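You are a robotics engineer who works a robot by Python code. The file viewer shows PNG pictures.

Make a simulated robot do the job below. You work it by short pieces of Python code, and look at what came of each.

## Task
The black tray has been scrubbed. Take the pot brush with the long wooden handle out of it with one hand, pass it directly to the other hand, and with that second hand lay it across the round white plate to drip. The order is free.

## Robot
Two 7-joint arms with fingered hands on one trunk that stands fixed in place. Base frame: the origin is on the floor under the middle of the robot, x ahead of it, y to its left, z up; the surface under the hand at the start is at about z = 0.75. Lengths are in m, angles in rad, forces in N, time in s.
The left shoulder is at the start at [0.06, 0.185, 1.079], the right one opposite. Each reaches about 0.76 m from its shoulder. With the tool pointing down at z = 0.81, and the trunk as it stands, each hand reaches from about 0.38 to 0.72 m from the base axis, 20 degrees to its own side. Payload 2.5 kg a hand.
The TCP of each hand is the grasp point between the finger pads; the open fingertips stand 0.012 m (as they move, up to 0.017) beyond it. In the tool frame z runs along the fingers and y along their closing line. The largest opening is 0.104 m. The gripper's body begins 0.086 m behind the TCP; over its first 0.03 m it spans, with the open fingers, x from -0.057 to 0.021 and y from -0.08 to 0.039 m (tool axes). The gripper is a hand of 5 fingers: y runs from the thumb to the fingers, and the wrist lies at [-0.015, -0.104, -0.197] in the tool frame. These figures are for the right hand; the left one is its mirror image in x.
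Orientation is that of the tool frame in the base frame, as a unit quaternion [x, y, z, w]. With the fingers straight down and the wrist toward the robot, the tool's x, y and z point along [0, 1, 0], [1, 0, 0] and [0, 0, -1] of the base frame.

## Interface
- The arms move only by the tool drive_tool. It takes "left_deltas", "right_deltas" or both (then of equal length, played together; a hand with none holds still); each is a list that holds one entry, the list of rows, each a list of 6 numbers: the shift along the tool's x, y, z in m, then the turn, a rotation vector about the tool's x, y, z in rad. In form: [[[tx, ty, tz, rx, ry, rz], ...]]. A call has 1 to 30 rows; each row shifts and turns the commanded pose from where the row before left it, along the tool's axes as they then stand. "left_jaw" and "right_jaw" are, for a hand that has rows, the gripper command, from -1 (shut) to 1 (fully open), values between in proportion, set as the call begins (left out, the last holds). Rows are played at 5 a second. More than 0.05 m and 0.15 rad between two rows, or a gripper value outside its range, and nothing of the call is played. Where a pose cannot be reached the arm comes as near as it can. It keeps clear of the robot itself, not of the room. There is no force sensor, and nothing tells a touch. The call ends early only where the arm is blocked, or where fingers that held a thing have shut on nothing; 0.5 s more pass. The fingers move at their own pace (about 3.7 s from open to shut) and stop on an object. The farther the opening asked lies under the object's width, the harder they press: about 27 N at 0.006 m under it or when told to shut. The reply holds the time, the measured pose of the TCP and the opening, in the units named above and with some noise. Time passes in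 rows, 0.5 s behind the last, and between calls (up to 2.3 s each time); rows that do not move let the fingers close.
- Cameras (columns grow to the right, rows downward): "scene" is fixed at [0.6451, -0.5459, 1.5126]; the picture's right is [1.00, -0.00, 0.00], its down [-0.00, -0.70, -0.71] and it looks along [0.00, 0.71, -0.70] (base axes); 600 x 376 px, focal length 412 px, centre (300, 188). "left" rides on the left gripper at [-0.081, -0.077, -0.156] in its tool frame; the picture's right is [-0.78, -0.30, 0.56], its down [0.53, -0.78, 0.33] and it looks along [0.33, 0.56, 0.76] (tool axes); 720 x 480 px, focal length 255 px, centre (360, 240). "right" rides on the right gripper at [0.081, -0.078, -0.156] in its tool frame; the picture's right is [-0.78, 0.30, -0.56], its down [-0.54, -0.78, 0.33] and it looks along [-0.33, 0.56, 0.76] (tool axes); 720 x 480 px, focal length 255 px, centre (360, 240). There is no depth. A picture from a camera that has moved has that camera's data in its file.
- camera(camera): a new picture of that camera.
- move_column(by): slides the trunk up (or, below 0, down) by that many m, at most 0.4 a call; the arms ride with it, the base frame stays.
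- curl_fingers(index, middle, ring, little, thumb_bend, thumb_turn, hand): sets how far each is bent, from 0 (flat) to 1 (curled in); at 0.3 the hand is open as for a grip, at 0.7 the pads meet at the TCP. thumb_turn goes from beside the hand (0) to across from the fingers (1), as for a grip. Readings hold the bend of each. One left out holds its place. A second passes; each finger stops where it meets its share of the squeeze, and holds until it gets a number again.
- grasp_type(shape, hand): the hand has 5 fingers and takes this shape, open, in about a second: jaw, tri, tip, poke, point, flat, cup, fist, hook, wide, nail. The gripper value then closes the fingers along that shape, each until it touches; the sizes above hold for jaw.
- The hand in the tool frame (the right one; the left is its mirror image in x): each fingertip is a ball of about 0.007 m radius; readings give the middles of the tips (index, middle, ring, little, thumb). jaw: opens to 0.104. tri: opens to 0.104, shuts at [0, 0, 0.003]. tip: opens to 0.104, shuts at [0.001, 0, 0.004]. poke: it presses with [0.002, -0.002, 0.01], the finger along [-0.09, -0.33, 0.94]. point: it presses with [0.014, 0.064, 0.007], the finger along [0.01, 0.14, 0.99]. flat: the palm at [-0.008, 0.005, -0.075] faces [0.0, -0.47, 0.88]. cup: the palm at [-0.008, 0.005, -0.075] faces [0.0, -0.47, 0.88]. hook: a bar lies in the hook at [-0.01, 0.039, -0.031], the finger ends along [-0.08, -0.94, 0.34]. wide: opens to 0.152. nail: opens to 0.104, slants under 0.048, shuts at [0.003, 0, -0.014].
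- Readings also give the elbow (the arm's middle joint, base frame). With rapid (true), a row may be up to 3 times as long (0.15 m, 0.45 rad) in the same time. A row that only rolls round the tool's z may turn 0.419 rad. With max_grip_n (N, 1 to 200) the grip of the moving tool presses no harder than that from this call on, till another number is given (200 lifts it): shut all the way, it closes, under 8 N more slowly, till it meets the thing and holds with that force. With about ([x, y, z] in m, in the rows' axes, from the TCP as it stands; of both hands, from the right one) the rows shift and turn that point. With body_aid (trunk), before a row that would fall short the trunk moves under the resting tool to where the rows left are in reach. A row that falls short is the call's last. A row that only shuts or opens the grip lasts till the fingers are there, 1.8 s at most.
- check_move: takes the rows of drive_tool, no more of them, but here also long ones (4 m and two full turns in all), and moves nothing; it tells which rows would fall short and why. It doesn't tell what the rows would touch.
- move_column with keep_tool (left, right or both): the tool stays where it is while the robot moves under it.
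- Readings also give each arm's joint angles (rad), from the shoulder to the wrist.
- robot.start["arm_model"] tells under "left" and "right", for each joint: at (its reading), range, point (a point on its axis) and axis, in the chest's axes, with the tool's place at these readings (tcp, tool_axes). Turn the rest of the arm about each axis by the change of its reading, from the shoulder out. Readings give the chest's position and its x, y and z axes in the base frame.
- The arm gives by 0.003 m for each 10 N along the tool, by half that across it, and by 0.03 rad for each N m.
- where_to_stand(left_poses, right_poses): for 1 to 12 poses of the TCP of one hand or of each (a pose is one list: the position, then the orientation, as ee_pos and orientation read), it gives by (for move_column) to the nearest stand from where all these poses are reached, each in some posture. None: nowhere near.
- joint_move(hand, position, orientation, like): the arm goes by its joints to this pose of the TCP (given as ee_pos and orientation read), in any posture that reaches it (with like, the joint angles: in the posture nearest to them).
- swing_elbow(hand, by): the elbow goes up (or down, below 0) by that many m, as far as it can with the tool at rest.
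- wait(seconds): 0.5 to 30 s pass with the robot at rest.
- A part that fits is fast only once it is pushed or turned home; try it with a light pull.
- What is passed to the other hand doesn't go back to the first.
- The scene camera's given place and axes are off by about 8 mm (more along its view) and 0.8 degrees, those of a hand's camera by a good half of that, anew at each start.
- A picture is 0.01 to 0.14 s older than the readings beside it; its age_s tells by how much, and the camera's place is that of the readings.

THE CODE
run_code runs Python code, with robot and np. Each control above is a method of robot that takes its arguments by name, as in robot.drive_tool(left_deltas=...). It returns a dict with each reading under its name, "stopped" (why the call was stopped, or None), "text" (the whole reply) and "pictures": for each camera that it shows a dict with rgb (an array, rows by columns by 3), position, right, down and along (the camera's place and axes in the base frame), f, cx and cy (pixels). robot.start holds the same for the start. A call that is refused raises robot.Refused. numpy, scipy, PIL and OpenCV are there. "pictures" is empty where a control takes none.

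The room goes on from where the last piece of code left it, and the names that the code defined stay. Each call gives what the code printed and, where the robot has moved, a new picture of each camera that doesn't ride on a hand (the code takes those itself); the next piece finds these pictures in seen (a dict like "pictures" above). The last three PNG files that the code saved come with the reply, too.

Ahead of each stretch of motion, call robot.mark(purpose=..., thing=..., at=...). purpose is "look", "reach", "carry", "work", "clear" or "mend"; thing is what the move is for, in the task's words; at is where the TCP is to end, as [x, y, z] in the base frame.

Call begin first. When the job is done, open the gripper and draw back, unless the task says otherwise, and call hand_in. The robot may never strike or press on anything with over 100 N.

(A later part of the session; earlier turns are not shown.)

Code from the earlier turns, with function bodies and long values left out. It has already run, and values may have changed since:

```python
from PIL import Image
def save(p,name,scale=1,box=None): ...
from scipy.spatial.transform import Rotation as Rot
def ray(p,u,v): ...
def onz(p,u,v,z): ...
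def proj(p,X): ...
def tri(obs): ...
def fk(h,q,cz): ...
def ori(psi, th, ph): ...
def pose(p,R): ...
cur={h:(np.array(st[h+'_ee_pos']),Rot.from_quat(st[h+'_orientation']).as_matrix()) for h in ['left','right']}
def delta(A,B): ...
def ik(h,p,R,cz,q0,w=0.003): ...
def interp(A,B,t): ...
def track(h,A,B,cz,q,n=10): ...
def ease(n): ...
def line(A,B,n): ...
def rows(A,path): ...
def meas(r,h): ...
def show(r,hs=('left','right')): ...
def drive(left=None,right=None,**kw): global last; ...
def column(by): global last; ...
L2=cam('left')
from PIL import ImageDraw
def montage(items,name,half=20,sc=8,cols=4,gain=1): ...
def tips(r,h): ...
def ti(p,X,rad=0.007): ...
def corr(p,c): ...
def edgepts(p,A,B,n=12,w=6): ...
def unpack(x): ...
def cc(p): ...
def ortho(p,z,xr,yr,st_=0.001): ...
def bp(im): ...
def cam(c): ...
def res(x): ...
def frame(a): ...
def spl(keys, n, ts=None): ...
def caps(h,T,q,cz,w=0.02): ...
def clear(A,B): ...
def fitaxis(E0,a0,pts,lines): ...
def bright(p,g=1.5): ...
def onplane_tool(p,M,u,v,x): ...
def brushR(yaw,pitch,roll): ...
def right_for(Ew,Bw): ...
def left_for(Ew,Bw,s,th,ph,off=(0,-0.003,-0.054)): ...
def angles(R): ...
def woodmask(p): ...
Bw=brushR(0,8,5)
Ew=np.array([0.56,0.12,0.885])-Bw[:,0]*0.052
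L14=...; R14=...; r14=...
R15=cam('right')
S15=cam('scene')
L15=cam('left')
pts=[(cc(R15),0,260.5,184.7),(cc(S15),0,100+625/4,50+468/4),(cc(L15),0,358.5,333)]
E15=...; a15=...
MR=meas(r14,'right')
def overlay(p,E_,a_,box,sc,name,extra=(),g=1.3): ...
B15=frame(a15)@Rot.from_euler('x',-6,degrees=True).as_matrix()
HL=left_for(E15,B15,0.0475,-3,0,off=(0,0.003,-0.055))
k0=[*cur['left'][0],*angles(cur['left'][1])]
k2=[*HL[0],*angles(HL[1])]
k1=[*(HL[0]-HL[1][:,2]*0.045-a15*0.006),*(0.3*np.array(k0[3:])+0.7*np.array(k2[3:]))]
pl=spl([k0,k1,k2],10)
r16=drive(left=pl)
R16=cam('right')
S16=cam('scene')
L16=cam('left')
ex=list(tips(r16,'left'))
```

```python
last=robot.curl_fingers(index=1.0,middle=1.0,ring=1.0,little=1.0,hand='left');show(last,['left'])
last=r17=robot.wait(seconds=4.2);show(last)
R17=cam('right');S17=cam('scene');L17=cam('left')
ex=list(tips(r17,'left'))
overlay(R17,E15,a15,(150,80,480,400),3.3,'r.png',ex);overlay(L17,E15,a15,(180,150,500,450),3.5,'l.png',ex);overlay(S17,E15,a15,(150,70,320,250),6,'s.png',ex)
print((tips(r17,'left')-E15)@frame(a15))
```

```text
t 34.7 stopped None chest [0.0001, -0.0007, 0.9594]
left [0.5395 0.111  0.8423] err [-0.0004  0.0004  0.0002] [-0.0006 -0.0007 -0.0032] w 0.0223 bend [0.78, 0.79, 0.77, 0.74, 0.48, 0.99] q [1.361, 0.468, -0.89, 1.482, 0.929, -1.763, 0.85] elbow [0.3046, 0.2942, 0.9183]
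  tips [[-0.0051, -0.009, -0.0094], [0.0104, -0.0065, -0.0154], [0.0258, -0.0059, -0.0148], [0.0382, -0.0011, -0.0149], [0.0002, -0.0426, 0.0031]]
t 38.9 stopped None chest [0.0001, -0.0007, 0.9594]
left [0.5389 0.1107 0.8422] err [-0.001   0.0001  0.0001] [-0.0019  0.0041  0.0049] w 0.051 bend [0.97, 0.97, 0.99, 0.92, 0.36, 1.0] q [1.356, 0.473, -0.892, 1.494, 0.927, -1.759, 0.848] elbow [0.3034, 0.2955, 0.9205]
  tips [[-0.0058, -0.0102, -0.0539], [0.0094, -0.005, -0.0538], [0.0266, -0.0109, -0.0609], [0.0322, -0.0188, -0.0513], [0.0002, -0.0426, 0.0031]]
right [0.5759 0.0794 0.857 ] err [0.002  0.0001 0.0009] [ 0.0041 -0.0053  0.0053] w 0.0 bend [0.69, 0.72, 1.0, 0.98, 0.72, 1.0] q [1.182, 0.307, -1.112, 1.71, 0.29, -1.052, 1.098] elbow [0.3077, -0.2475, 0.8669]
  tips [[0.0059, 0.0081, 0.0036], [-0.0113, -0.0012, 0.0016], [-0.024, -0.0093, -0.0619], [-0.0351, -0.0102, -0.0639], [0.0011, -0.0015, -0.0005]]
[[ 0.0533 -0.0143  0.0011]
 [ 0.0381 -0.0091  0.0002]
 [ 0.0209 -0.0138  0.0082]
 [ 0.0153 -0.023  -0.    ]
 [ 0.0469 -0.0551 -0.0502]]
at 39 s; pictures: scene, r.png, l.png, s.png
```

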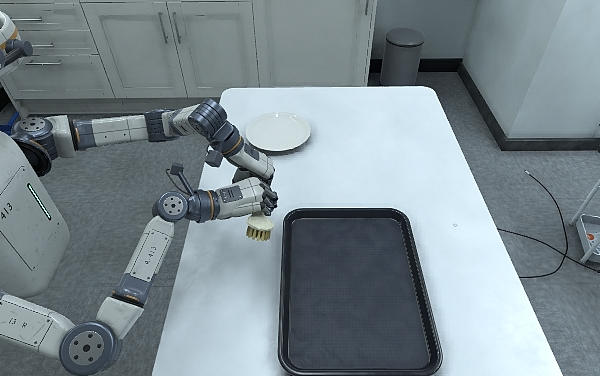

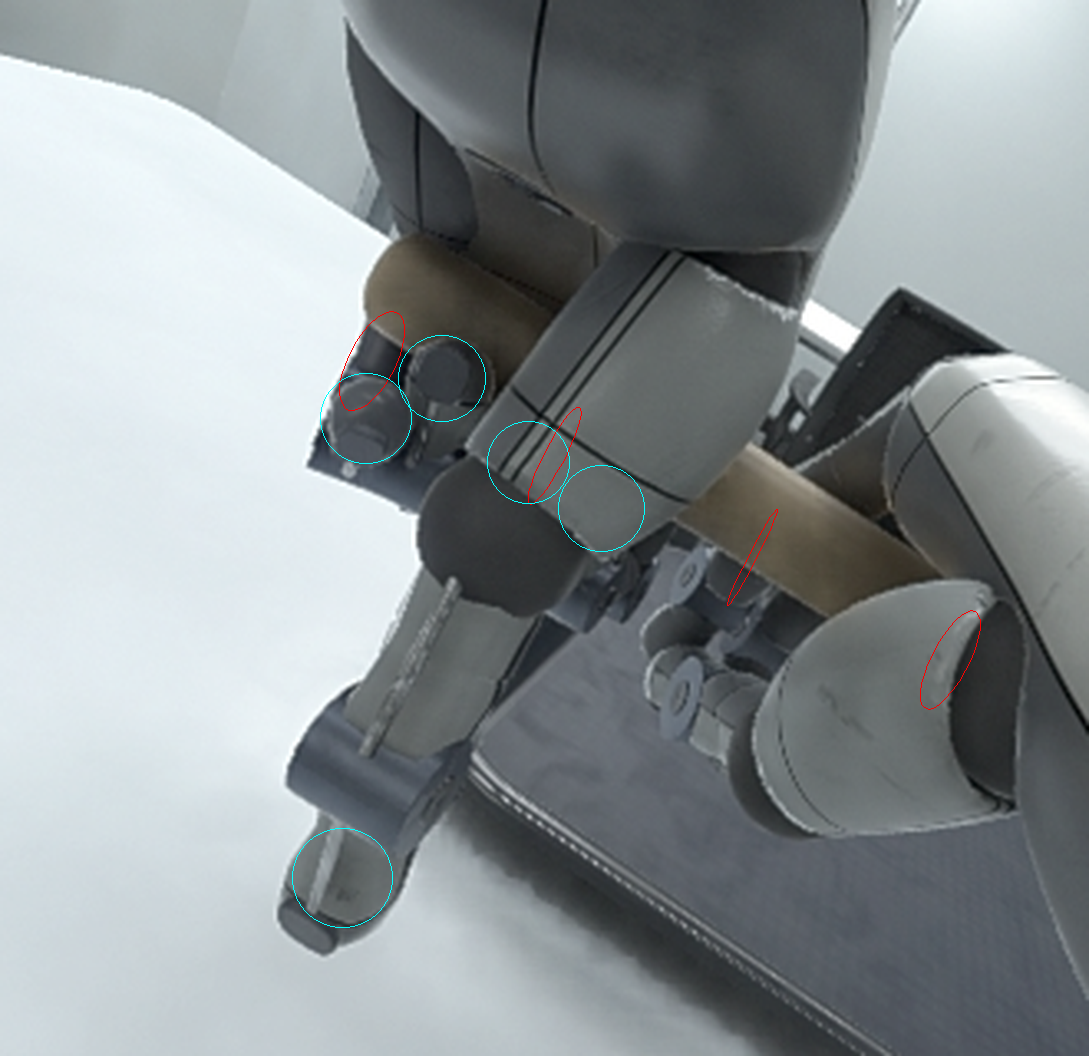

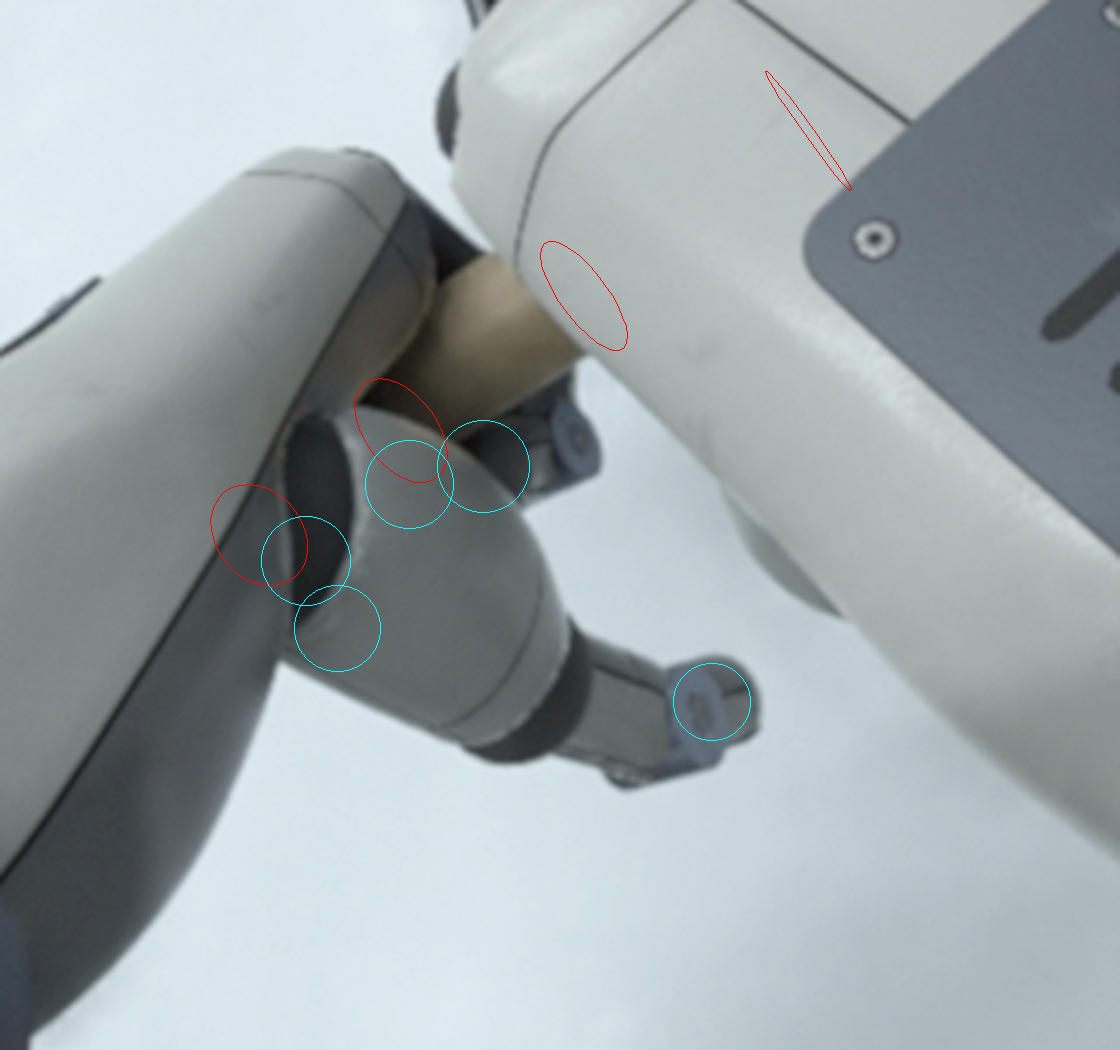

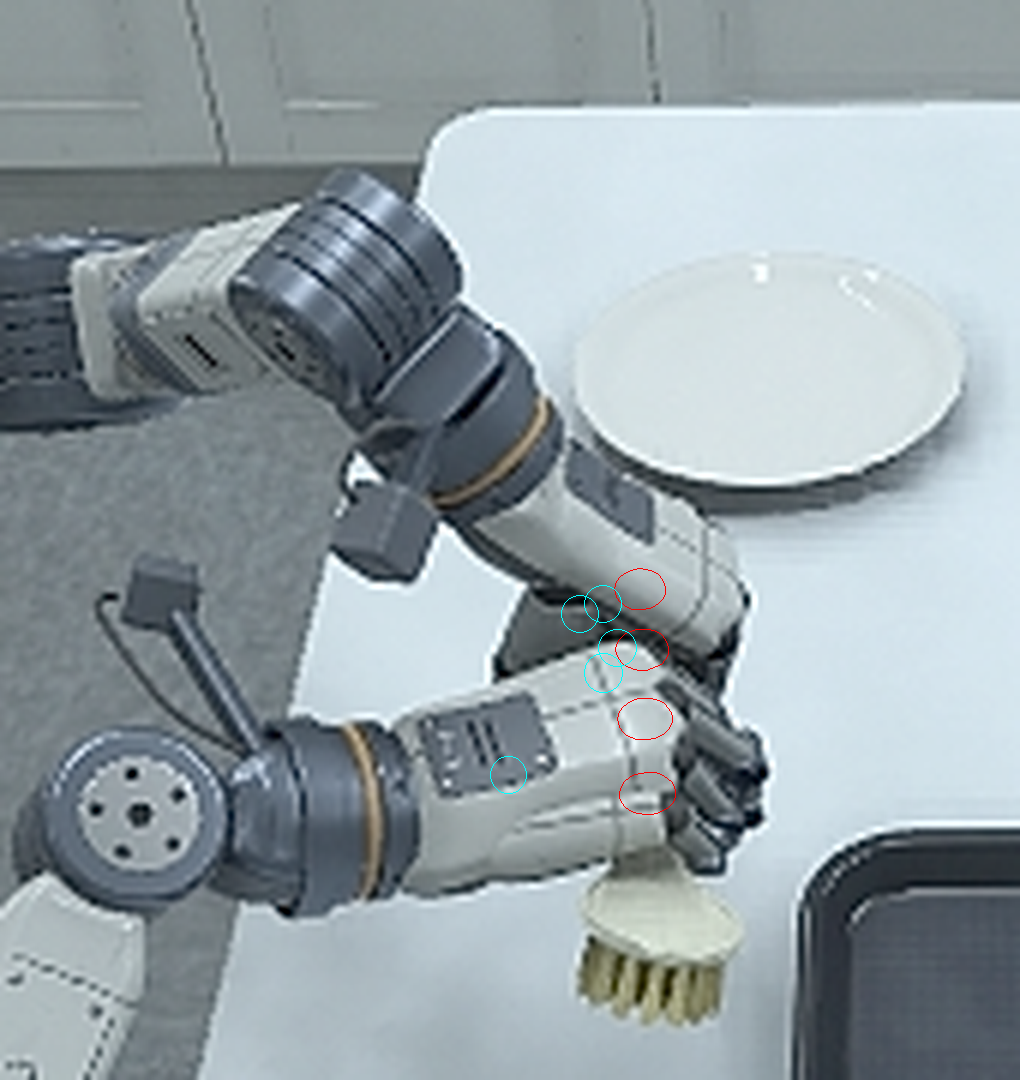

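```python
robot.mark(purpose='clear',thing='pot brush',at=[0.47,-0.12,0.95])
last=r18=robot.curl_fingers(ring=0.7,little=0.7,hand='right');show(last)
R18=cam('right');S18=cam('scene');L18=cam('left')
ex=list(tips(r18,'left'))
overlay(R18,E15,a15,(150,80,480,400),3.3,'r.png',ex);overlay(S18,E15,a15,(150,70,320,250),6,'s.png',ex)
```

```text
t 40.2 stopped None chest [0.0001, -0.0007, 0.9594]
left [0.5389 0.1106 0.8422] err [-0.001  -0.      0.0001] [-0.0019  0.004   0.0035] w 0.051 bend [0.97, 0.98, 0.99, 0.92, 0.36, 1.0] q [1.356, 0.473, -0.892, 1.494, 0.927, -1.759, 0.85] elbow [0.3034, 0.2955, 0.9205]
  tips [[-0.0058, -0.0102, -0.0539], [0.0094, -0.005, -0.0538], [0.0266, -0.0109, -0.0609], [0.0322, -0.0188, -0.0513], [0.0002, -0.0426, 0.0031]]
right [0.5759 0.0795 0.8572] err [0.002  0.0002 0.0011] [ 0.0056 -0.0029  0.0032] w 0.0 bend [0.69, 0.72, 0.85, 0.85, 0.72, 1.0] q [1.182, 0.305, -1.112, 1.71, 0.288, -1.054, 1.098] elbow [0.3077, -0.2475, 0.8669]
  tips [[0.0059, 0.0081, 0.0036], [-0.0113, -0.0012, 0.0016], [-0.0251, -0.0072, -0.0357], [-0.0364, -0.007, -0.0421], [0.0011, -0.0015, -0.0005]]
at 40 s; pictures: scene, r.png, s.png
```

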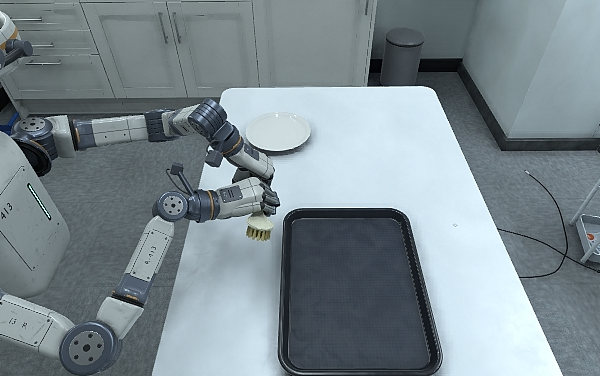

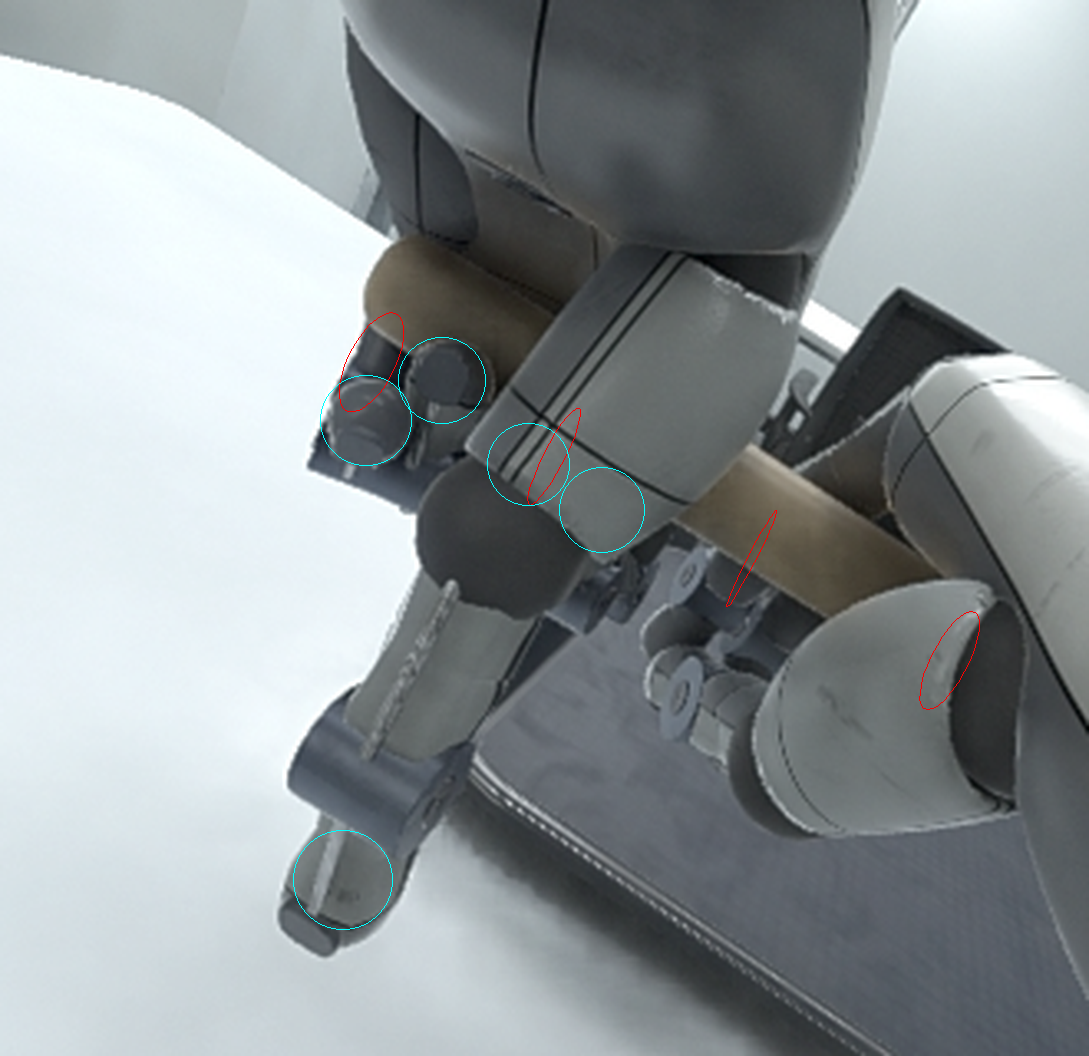

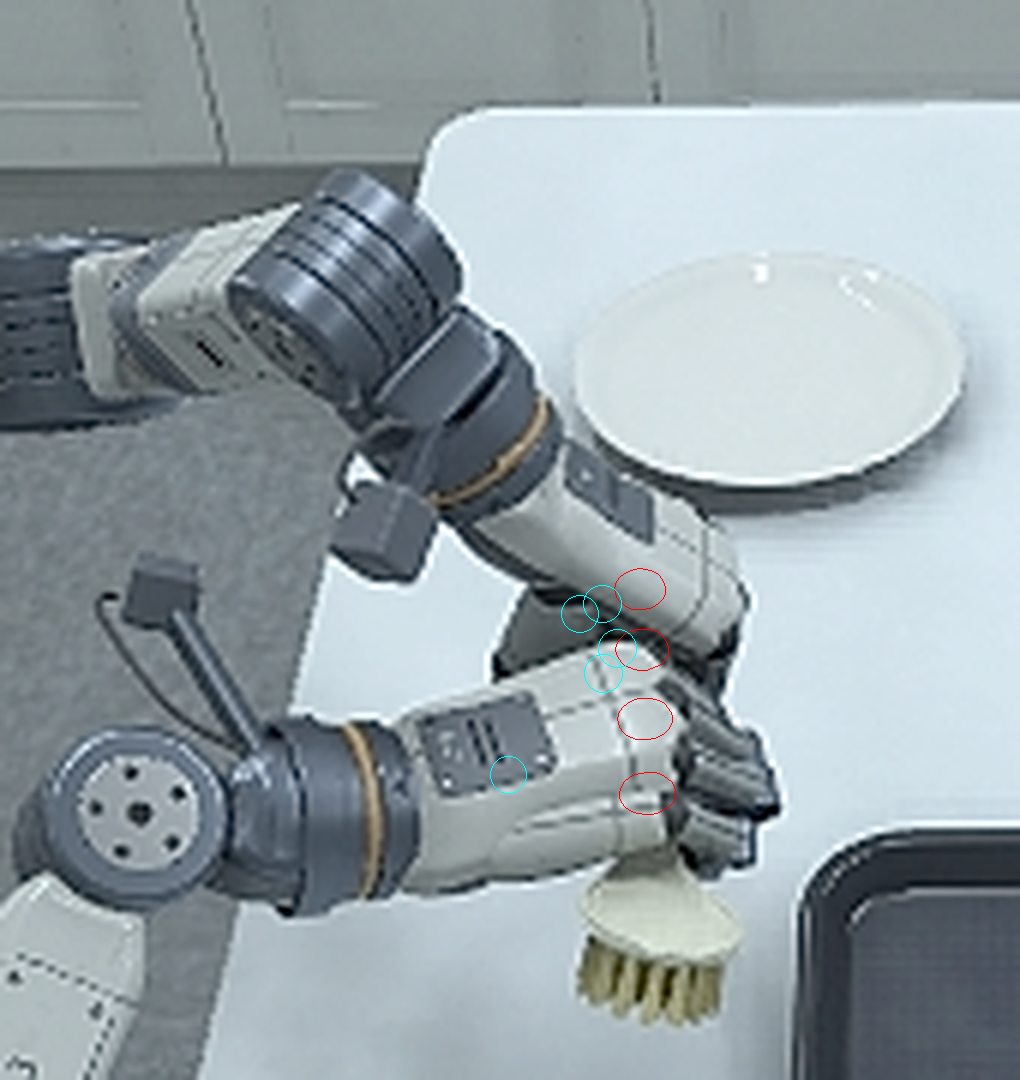

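```python
Tr=cur['right'];ang=angles(Tr[1])
k0=[*Tr[0],*ang]
k1=[*(Tr[0]-Tr[1][:,2]*0.085+[0,-0.004,0]),*ang]
k2=[0.48,-0.09,0.955,12,28,-5]
pr=spl([k0,k1,k2],13,[0,0.5,1])
qq=r18['right_joint angles'];CL=caps('left',meas(r18,'left'),r18['left_joint angles'],0.9594,0.07)
for T in pr:
    qq,e=ik('right',*T,0.9594,qq);print(T[0],[x for x in clear(caps('right',T,qq,0.9594,0.08),CL) if not x[2].startswith('ix')][:4])
print(robot.check_move(right_deltas=[rows(cur['right'],pr)])['text'])
save(R15,'r.png',7,(0,80,150,210));save(L15,'l.png',7,(170,335,290,480));save(L2,'s.png',8,(270,215,380,330))
```

```text
[0.5716 0.0791 0.8616] [(0.008, 'ix1', 'palm1'), (0.012, 'palm1', 'palm1'), (0.015, 'ix2', 'palm1'), (0.017, 'palm1', 'th1')]
[0.5676 0.078  0.8708] [(0.012, 'ix1', 'palm1'), (0.012, 'ix2', 'palm1'), (0.015, 'palm1', 'palm1'), (0.016, 'palm1', 'th1')]
[0.562  0.0751 0.8824] [(0.009, 'ix2', 'palm1'), (0.015, 'wr', 'cam'), (0.018, 'ix1', 'palm1'), (0.018, 'palm1', 'th1')]
[0.5549 0.0697 0.8954] [(0.009, 'ix2', 'palm1'), (0.009, 'wr', 'cam'), (0.016, 'palm1', 'cam'), (0.021, 'wr', 'stalk')]
[0.5467 0.0617 0.9082] [(0.004, 'palm1', 'cam'), (0.009, 'wr', 'cam'), (0.017, 'ix2', 'palm1'), (0.017, 'th1', 'cam')]
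[0.5375 0.0516 0.9196] [(-0.006, 'palm1', 'cam'), (0.009, 'palm1', 'stalk'), (0.01, 'th1', 'cam'), (0.015, 'wr', 'cam')]
[0.5277 0.0392 0.9288] [(-0.011, 'palm1', 'cam'), (0.003, 'ix1', 'cam'), (0.003, 'palm1', 'stalk'), (0.012, 'th1', 'cam')]
[0.5175 0.0192 0.937 ] [(-0.009, 'palm1', 'cam'), (-0.003, 'ix1', 'cam'), (0.004, 'palm1', 'stalk'), (0.01, 'ix1', 'stalk')]
[ 0.5074 -0.0063  0.9438] [(0.008, 'palm1', 'cam'), (0.01, 'ix1', 'cam'), (0.018, 'palm1', 'stalk'), (0.021, 'ix1', 'stalk')]
[ 0.498  -0.0334  0.9489] [(0.031, 'ix1', 'cam'), (0.032, 'palm1', 'cam'), (0.041, 'ix1', 'stalk'), (0.041, 'ix2', 'cam')]
[ 0.4899 -0.0584  0.9522] [(0.052, 'ix1', 'cam'), (0.055, 'palm1', 'cam'), (0.057, 'ix2', 'cam'), (0.062, 'ix1', 'stalk')]
[ 0.4837 -0.0781  0.9541] [(0.069, 'ix1', 'cam'), (0.073, 'ix2', 'cam'), (0.074, 'palm1', 'cam'), (0.079, 'ix1', 'stalk')]
[ 0.48  -0.09   0.955] [(0.08, 'ix1', 'cam'), (0.083, 'ix2', 'cam'), (0.085, 'palm1', 'cam'), (0.089, 'ix1', 'stalk')]
every row is in reach
right fingertips at the last pose, as now bent (base frame): [[0.487, -0.082, 0.956], [0.482, -0.1, 0.952], [0.464, -0.121, 0.981], [0.463, -0.133, 0.986], [0.479, -0.089, 0.955]]
at 40 s; pictures: scene, r.png, l.png, s.png
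```

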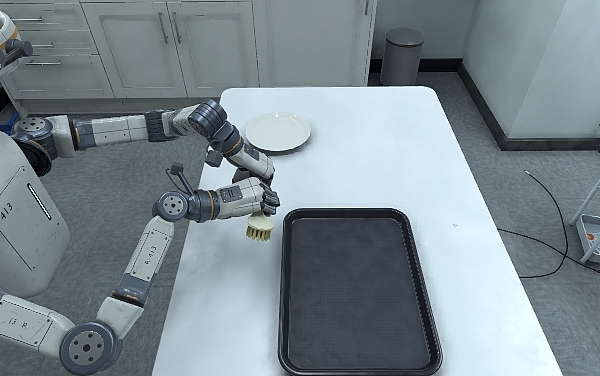

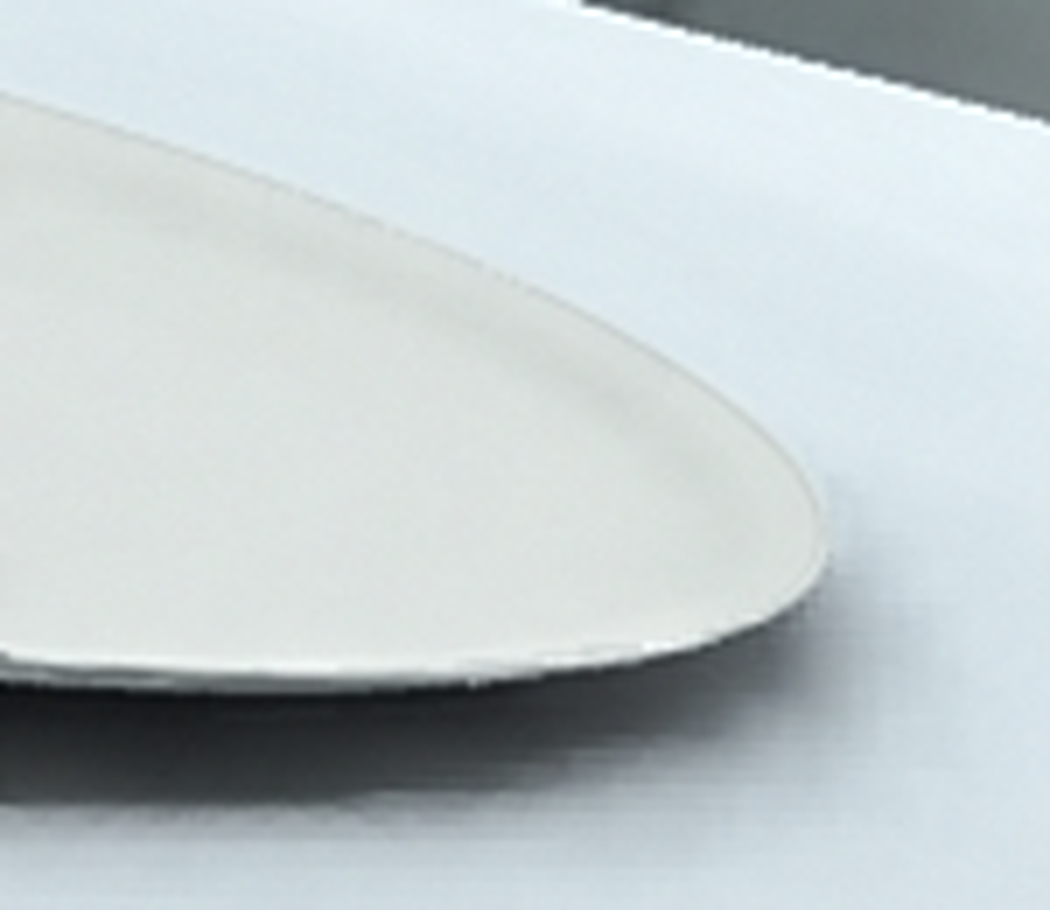

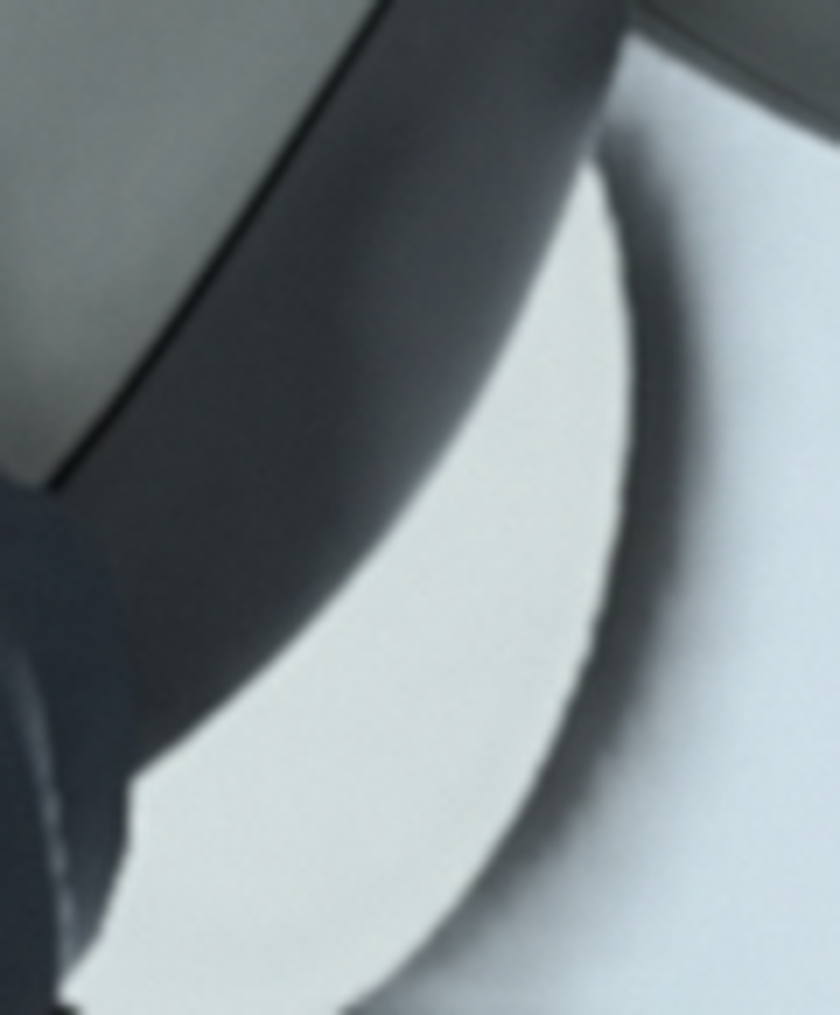

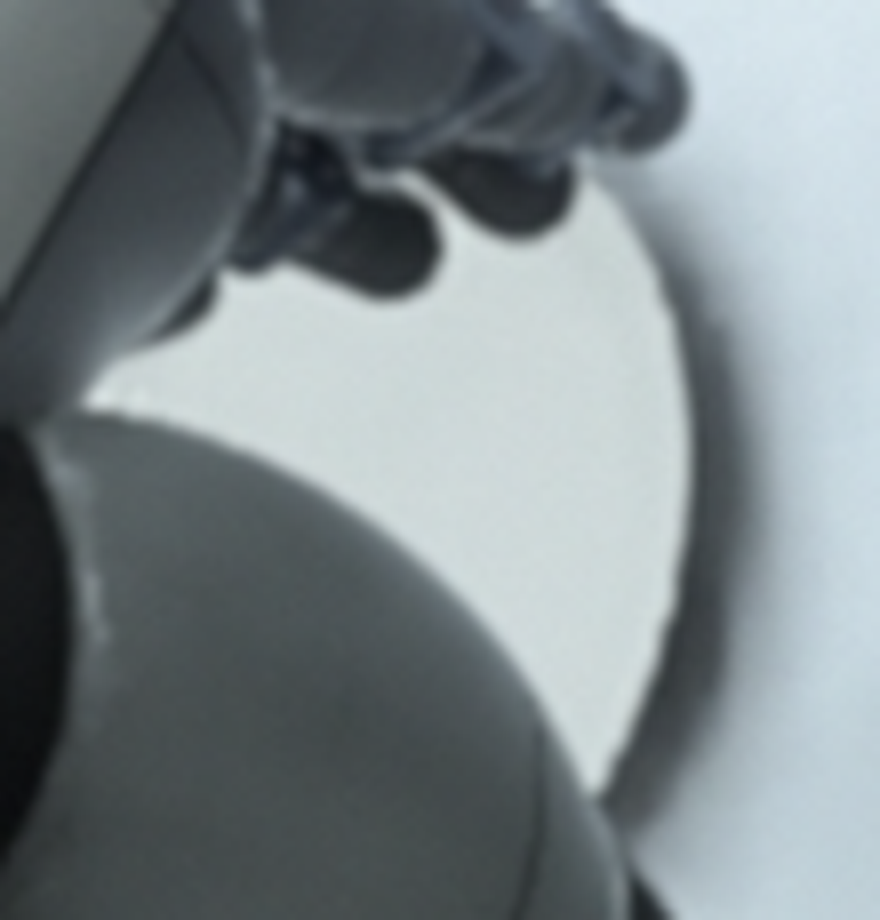

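```python
pts=[(cc(R18),0,150+392/3.3,80+277/3.3)]
E18,a18=fitaxis(E15,a15,pts,[(cc(R18),150+800/3.3,80+540/3.3),(cc(L17),180+500/3.5,150+325/3.5),(cc(S18),150+643/6,70+862/6)])
print(E18,a18);ML=meas(r18,'left')
for s in (0,.05,.1,.15): print(s,ML[1].T@(E18+a18*s-ML[0]))
B18=frame(a18)@Rot.from_euler('x',-17,degrees=True).as_matrix()
W=lambda v:E18+B18@np.array(v)
OB={k:v for k,v in CL.items() if not k.startswith('ix')}
OB['lfist']=(ML[0]+ML[1]@[-.008,.018,-.042],ML[0]+ML[1]@[-.006,-.008,-.04],.011)
BR={'handle':(W([0,0,0]),W([.15,0,0]),.01),'flare':(W([.162,-.015,.002]),W([.162,.015,.002]),.009),'head':(W([.185,-.021,.006]),W([.185,.021,.006]),.009),'bris':(W([.192,0,-.008]),W([.192,0,-.008]),.028),'tip':(W([.213,-.008,.02]),W([.213,.008,.02]),.008)}
def capsopen(T,q):
    C=caps('right',T,q,0.9594,0.1);f=lambda v:T[0]+T[1]@np.array(v)
    C['palm1']=(f([-.005,-.05,-.125]),f([.007,.002,-.09]),.018);C['palm2']=(f([-.028,-.05,-.125]),f([-.042,-.002,-.094]),.016)
    for nm,m_,p_,t_ in (('ix',[.011,.012,-.084],[.011,.048,-.048],[.006,.059,.003]),('mi',[-.011,.016,-.083],[-.011,.054,-.048],[-.011,.059,.004]),('ri',[-.03,.012,-.085],[-.03,.052,-.05],[-.028,.06,0]),('li',[-.048,.006,-.088],[-.047,.04,-.06],[-.043,.057,-.019])):
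        C[nm+'1']=(f(m_),f(p_),.009);C[nm+'2']=(f(p_),f(t_),.008)
    C['th1']=(f([.002,-.04,-.09]),f([0,-.053,-.06]),.017);C['th2']=(f([0,-.055,-.05]),f([0,-.06,.002]),.01)
    return C
q0=r18['right_joint angles']
print(clear(capsopen(Tr,q0),OB)[:3],clear(capsopen(Tr,q0),BR)[:3])
def outpath(beta,gam,dth,n=8):
    d=np.array([-np.tan(np.radians(gam)),-np.sin(np.radians(beta)),-np.cos(np.radians(beta))]);piv=W([.1,0,0]);out=[]
    for t in np.linspace(0,1,n+1)[1:]:
        Rr_=Rot.from_rotvec(a18*np.radians(dth)*t).as_matrix()
        out.append((piv+Rr_@(Tr[0]+Tr[1]@d*0.095*t-piv),Rr_@Tr[1]))
    return out
for beta,gam,dth in [(20,0,0),(20,0,15),(15,0,20),(15,10,20),(10,0,25),(15,10,12)]:
    m1=[];m2=[]
    for T in outpath(beta,gam,dth):
        C=capsopen(T,q0);C.pop('fore');C.pop('hous');m1.append(clear(C,OB)[0]);m2.append(clear(C,BR)[0])
    print(beta,gam,dth,T[0],angles(T[1]),'\n  ',m1,'\n  ',m2)
```

```text
res [0. 0. 0. 0. 0. 0.]
[0.5465 0.1623 0.9084] [ 0.0814 -0.9964 -0.0249]
0 [ 0.0461  0.0014 -0.0706]
0.05 [-0.0036  0.0016 -0.0659]
0.1 [-0.0534  0.0018 -0.0612]
0.15 [-0.1032  0.002  -0.0566]
[(0.008, 'ix1', 'palm1'), (0.008, 'ix2', 'palm1'), (0.02, 'palm1', 'th1')] [(-0.009, 'palm2', 'flare'), (-0.004, 'li1', 'flare'), (-0.002, 'li1', 'handle')]
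20 0 0 [0.5047 0.042  0.9094] [ 21.4  35.3 -10.1] 
   [(0.009, 'ix2', 'palm1'), (0.009, 'ix2', 'palm1'), (0.009, 'ix2', 'palm1'), (0.01, 'ix2', 'palm1'), (0.013, 'ix2', 'palm1'), (0.013, 'palm1', 'cam'), (0.01, 'palm1', 'cam'), (0.009, 'ix1', 'cam')] 
   [(-0.002, 'palm2', 'flare'), (0.006, 'li1', 'flare'), (0.012, 'ix2', 'handle'), (0.011, 'ix2', 'handle'), (0.01, 'ix2', 'handle'), (0.009, 'ix2', 'handle'), (0.01, 'mi2', 'handle'), (0.014, 'mi2', 'handle')]
20 0 15 [0.5054 0.0424 0.8959] [23.  49.7 -5.6] 
   [(0.009, 'ix2', 'palm1'), (0.009, 'ix2', 'palm1'), (0.01, 'ix2', 'palm1'), (0.011, 'ix2', 'palm1'), (0.014, 'ix2', 'palm1'), (0.019, 'ix2', 'palm1'), (0.024, 'ix2', 'palm1'), (0.028, 'ix2', 'th1')] 
   [(-0.002, 'palm2', 'flare'), (0.005, 'li1', 'flare'), (0.01, 'li1', 'flare'), (0.011, 'ix2', 'handle'), (0.01, 'ix2', 'handle'), (0.009, 'ix2', 'handle'), (0.01, 'mi2', 'handle'), (0.014, 'mi2', 'handle')]
15 0 20 [0.509  0.0431 0.8994] [23.3 54.5 -4. ] 
   [(0.009, 'ix2', 'palm1'), (0.01, 'ix2', 'palm1'), (0.011, 'ix2', 'palm1'), (0.013, 'ix2', 'palm1'), (0.016, 'ix2', 'palm1'), (0.02, 'ix2', 'palm1'), (0.025, 'ix2', 'palm1'), (0.026, 'mi1', 'cam')] 
   [(-0.002, 'palm2', 'flare'), (0.006, 'li1', 'flare'), (0.012, 'li1', 'flare'), (0.015, 'ix2', 'handle'), (0.015, 'ix2', 'handle'), (0.015, 'ix2', 'handle'), (0.017, 'mi2', 'handle'), (0.021, 'mi2', 'handle')]
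15 10 20 [0.5156 0.0277 0.8982] [23.3 54.5 -4. ] 
   [(0.011, 'ix2', 'palm1'), (0.014, 'ix2', 'palm1'), (0.017, 'ix2', 'palm1'), (0.02, 'ix2', 'palm1'), (0.026, 'ix2', 'palm1'), (0.032, 'ix2', 'palm1'), (0.031, 'ix1', 'cam'), (0.028, 'ix1', 'cam')] 
   [(-0.003, 'palm2', 'flare'), (0.006, 'li1', 'flare'), (0.011, 'li1', 'head'), (0.015, 'li1', 'head'), (0.016, 'ix2', 'handle'), (0.015, 'ix2', 'handle'), (0.017, 'ix2', 'handle'), (0.02, 'mi2', 'handle')]
10 0 25 [0.5122 0.044  0.9032] [23.4 59.2 -2.4] 
   [(0.01, 'ix2', 'palm1'), (0.011, 'ix2', 'palm1'), (0.013, 'ix2', 'palm1'), (0.015, 'ix2', 'palm1'), (0.019, 'ix2', 'palm1'), (0.022, 'ix2', 'palm1'), (0.026, 'ix2', 'palm1'), (0.022, 'mi1', 'cam')] 
   [(-0.001, 'palm2', 'flare'), (0.008, 'li1', 'flare'), (0.014, 'li1', 'flare'), (0.019, 'ix2', 'handle'), (0.02, 'ix2', 'handle'), (0.021, 'ix2', 'handle'), (0.024, 'ix2', 'handle'), (0.029, 'mi2', 'handle')]
15 10 12 [0.515  0.0276 0.9041] [22.8 46.9 -6.5] 
   [(0.011, 'ix2', 'palm1'), (0.014, 'ix2', 'palm1'), (0.017, 'ix2', 'palm1'), (0.02, 'ix2', 'palm1'), (0.025, 'ix2', 'palm1'), (0.025, 'palm1', 'cam'), (0.024, 'ix1', 'cam'), (0.021, 'ix1', 'cam')] 
   [(-0.002, 'palm2', 'flare'), (0.006, 'li1', 'flare'), (0.011, 'li1', 'head'), (0.016, 'ix2', 'handle'), (0.016, 'ix2', 'handle'), (0.015, 'ix2', 'handle'), (0.017, 'ix2', 'handle'), (0.02, 'mi2', 'handle')]
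at 40 s; pictures: none, as the robot has not moved
```

```python
op=outpath(16,10,16,2)
keys=[[*Tr[0],*ang]]+[[*T[0],*angles(T[1])] for T in op]+[[0.505,-0.11,0.925,14,42,-3]]
pr=spl(keys,14,[0,0.28,0.56,1])
qq=q0
for T in pr:
    qq,e=ik('right',*T,0.9594,qq);C=capsopen(T,qq);print(T[0],clear(C,OB)[0],clear(C,BR)[0],fk('right',qq,0.9594)[2][3])
chk=robot.check_move(right_deltas=[rows(cur['right'],pr)])['text'];print(chk)
if 'every row' in chk:
    robot.mark(purpose='clear',thing='pot brush',at=list(map(float,pr[-1][0])))
    r19=drive(right=[Tr]*7,right_jaw=1)
    if max(r19['right_bend'][:5])<0.40 and r19['stopped'] is None:
        r19=drive(right=pr)
    show(r19,['left'])
    R19=cam('right');S19=cam('scene');L19=cam('left')
    save(R19,'r.png',2);save(S19,'s.png',4,(100,50,400,300));save(L19,'l.png',2)
```

```text
[0.5715 0.0767 0.8593] (0.01, 'ix2', 'palm1') (-0.007, 'palm2', 'flare') [ 0.3045 -0.2542  0.8662]
[0.5672 0.0722 0.8644] (0.011, 'ix2', 'palm1') (-0.001, 'palm2', 'flare') [ 0.3025 -0.2597  0.865 ]
[0.5612 0.0663 0.8708] (0.014, 'ix2', 'palm1') (0.006, 'li1', 'flare') [ 0.2994 -0.267   0.8633]
[0.5536 0.0591 0.8778] (0.017, 'ix2', 'palm1') (0.011, 'li1', 'head') [ 0.2952 -0.2757  0.8609]
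[0.5442 0.0511 0.8846] (0.021, 'ix2', 'palm1') (0.015, 'ix2', 'handle') [ 0.2897 -0.2854  0.8574]
[0.5312 0.0435 0.8906] (0.028, 'ix2', 'palm1') (0.013, 'ix2', 'handle') [ 0.282  -0.2953  0.8507]
[0.5188 0.0348 0.8962] (0.029, 'ix1', 'cam') (0.015, 'mi2', 'handle') [ 0.2739 -0.3058  0.8457]
[0.5131 0.0216 0.9019] (0.025, 'ix1', 'cam') (0.021, 'mi2', 'handle') [ 0.2681 -0.3183  0.849 ]
[0.51   0.0013 0.9074] (0.026, 'ix1', 'cam') (0.021, 'ri2', 'bris') [ 0.2608 -0.3344  0.8563]
[ 0.5076 -0.0242  0.9125] (0.037, 'ix1', 'cam') (0.018, 'ri2', 'tip') [ 0.251  -0.3526  0.866 ]
[ 0.5061 -0.0514  0.917 ] (0.056, 'ix1', 'cam') (0.018, 'mi2', 'tip') [ 0.2395 -0.3703  0.8774]
[ 0.5053 -0.0769  0.9207] (0.077, 'ix1', 'cam') (0.025, 'ix2', 'tip') [ 0.2278 -0.3853  0.8888]
[ 0.505  -0.0973  0.9234] (0.095, 'ix1', 'cam') (0.035, 'ix2', 'tip') [ 0.218  -0.3961  0.8982]
[ 0.505 -0.11   0.925] (0.107, 'ix1', 'cam') (0.044, 'ix2', 'tip') [ 0.2119 -0.4021  0.904 ]
every row is in reach
right fingertips at the last pose, as now bent (base frame): [[0.512, -0.102, 0.928], [0.508, -0.12, 0.922], [0.484, -0.142, 0.945], [0.482, -0.154, 0.95], [0.504, -0.109, 0.925]]
t 43.3 stopped None chest [0.0001, -0.0007, 0.9594]
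right [0.5737 0.0797 0.8556] err [-0.0002  0.0004 -0.0005] [ 0.001  -0.0011 -0.    ] w 0.1028 bend [0.31, 0.3, 0.3, 0.33, 0.3, 0.97] q [1.176, 0.307, -1.114, 1.717, 0.278, -1.052, 1.103] elbow [0.304, -0.2494, 0.869]
  tips [[0.0064, 0.0564, 0.0021], [-0.0108, 0.0592, 0.0037], [-0.0283, 0.059, -0.0005], [-0.0424, 0.0545, -0.017], [-0.0009, -0.0607, 0.0018]]
t 46.6 stopped None chest [0.0001, -0.0007, 0.9591]
right [ 0.5052 -0.109   0.9249] err [ 0.0002  0.001  -0.0001] [ 0.0011  0.0002 -0.0003] w 0.1028 bend [0.31, 0.3, 0.3, 0.33, 0.3, 0.97] q [1.173, 0.995, -0.937, 2.314, 0.454, -1.131, 1.114] elbow [0.2147, -0.4025, 0.9057]
  tips [[0.0064, 0.0564, 0.0021], [-0.0108, 0.0592, 0.0037], [-0.0283, 0.059, -0.0005], [-0.0424, 0.0545, -0.017], [-0.0009, -0.0607, 0.0018]]
t 46.6 stopped None chest [0.0001, -0.0007, 0.9591]
left [0.5398 0.1111 0.8425] err [-0.0001  0.0005  0.0004] [ 0.001  -0.002  -0.0019] w 0.0568 bend [1.0, 1.0, 0.99, 1.0, 0.34, 1.0] q [1.379, 0.48, -0.92, 1.48, 0.953, -1.747, 0.86] elbow [0.3042, 0.294, 0.9229]
  tips [[-0.0059, -0.0059, -0.0582], [0.0071, -0.007, -0.0558], [0.0253, -0.0097, -0.0614], [0.0341, -0.012, -0.0669], [0.0002, -0.0426, 0.0031]]
at 47 s; pictures: scene, r.png, s.png, l.png
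```

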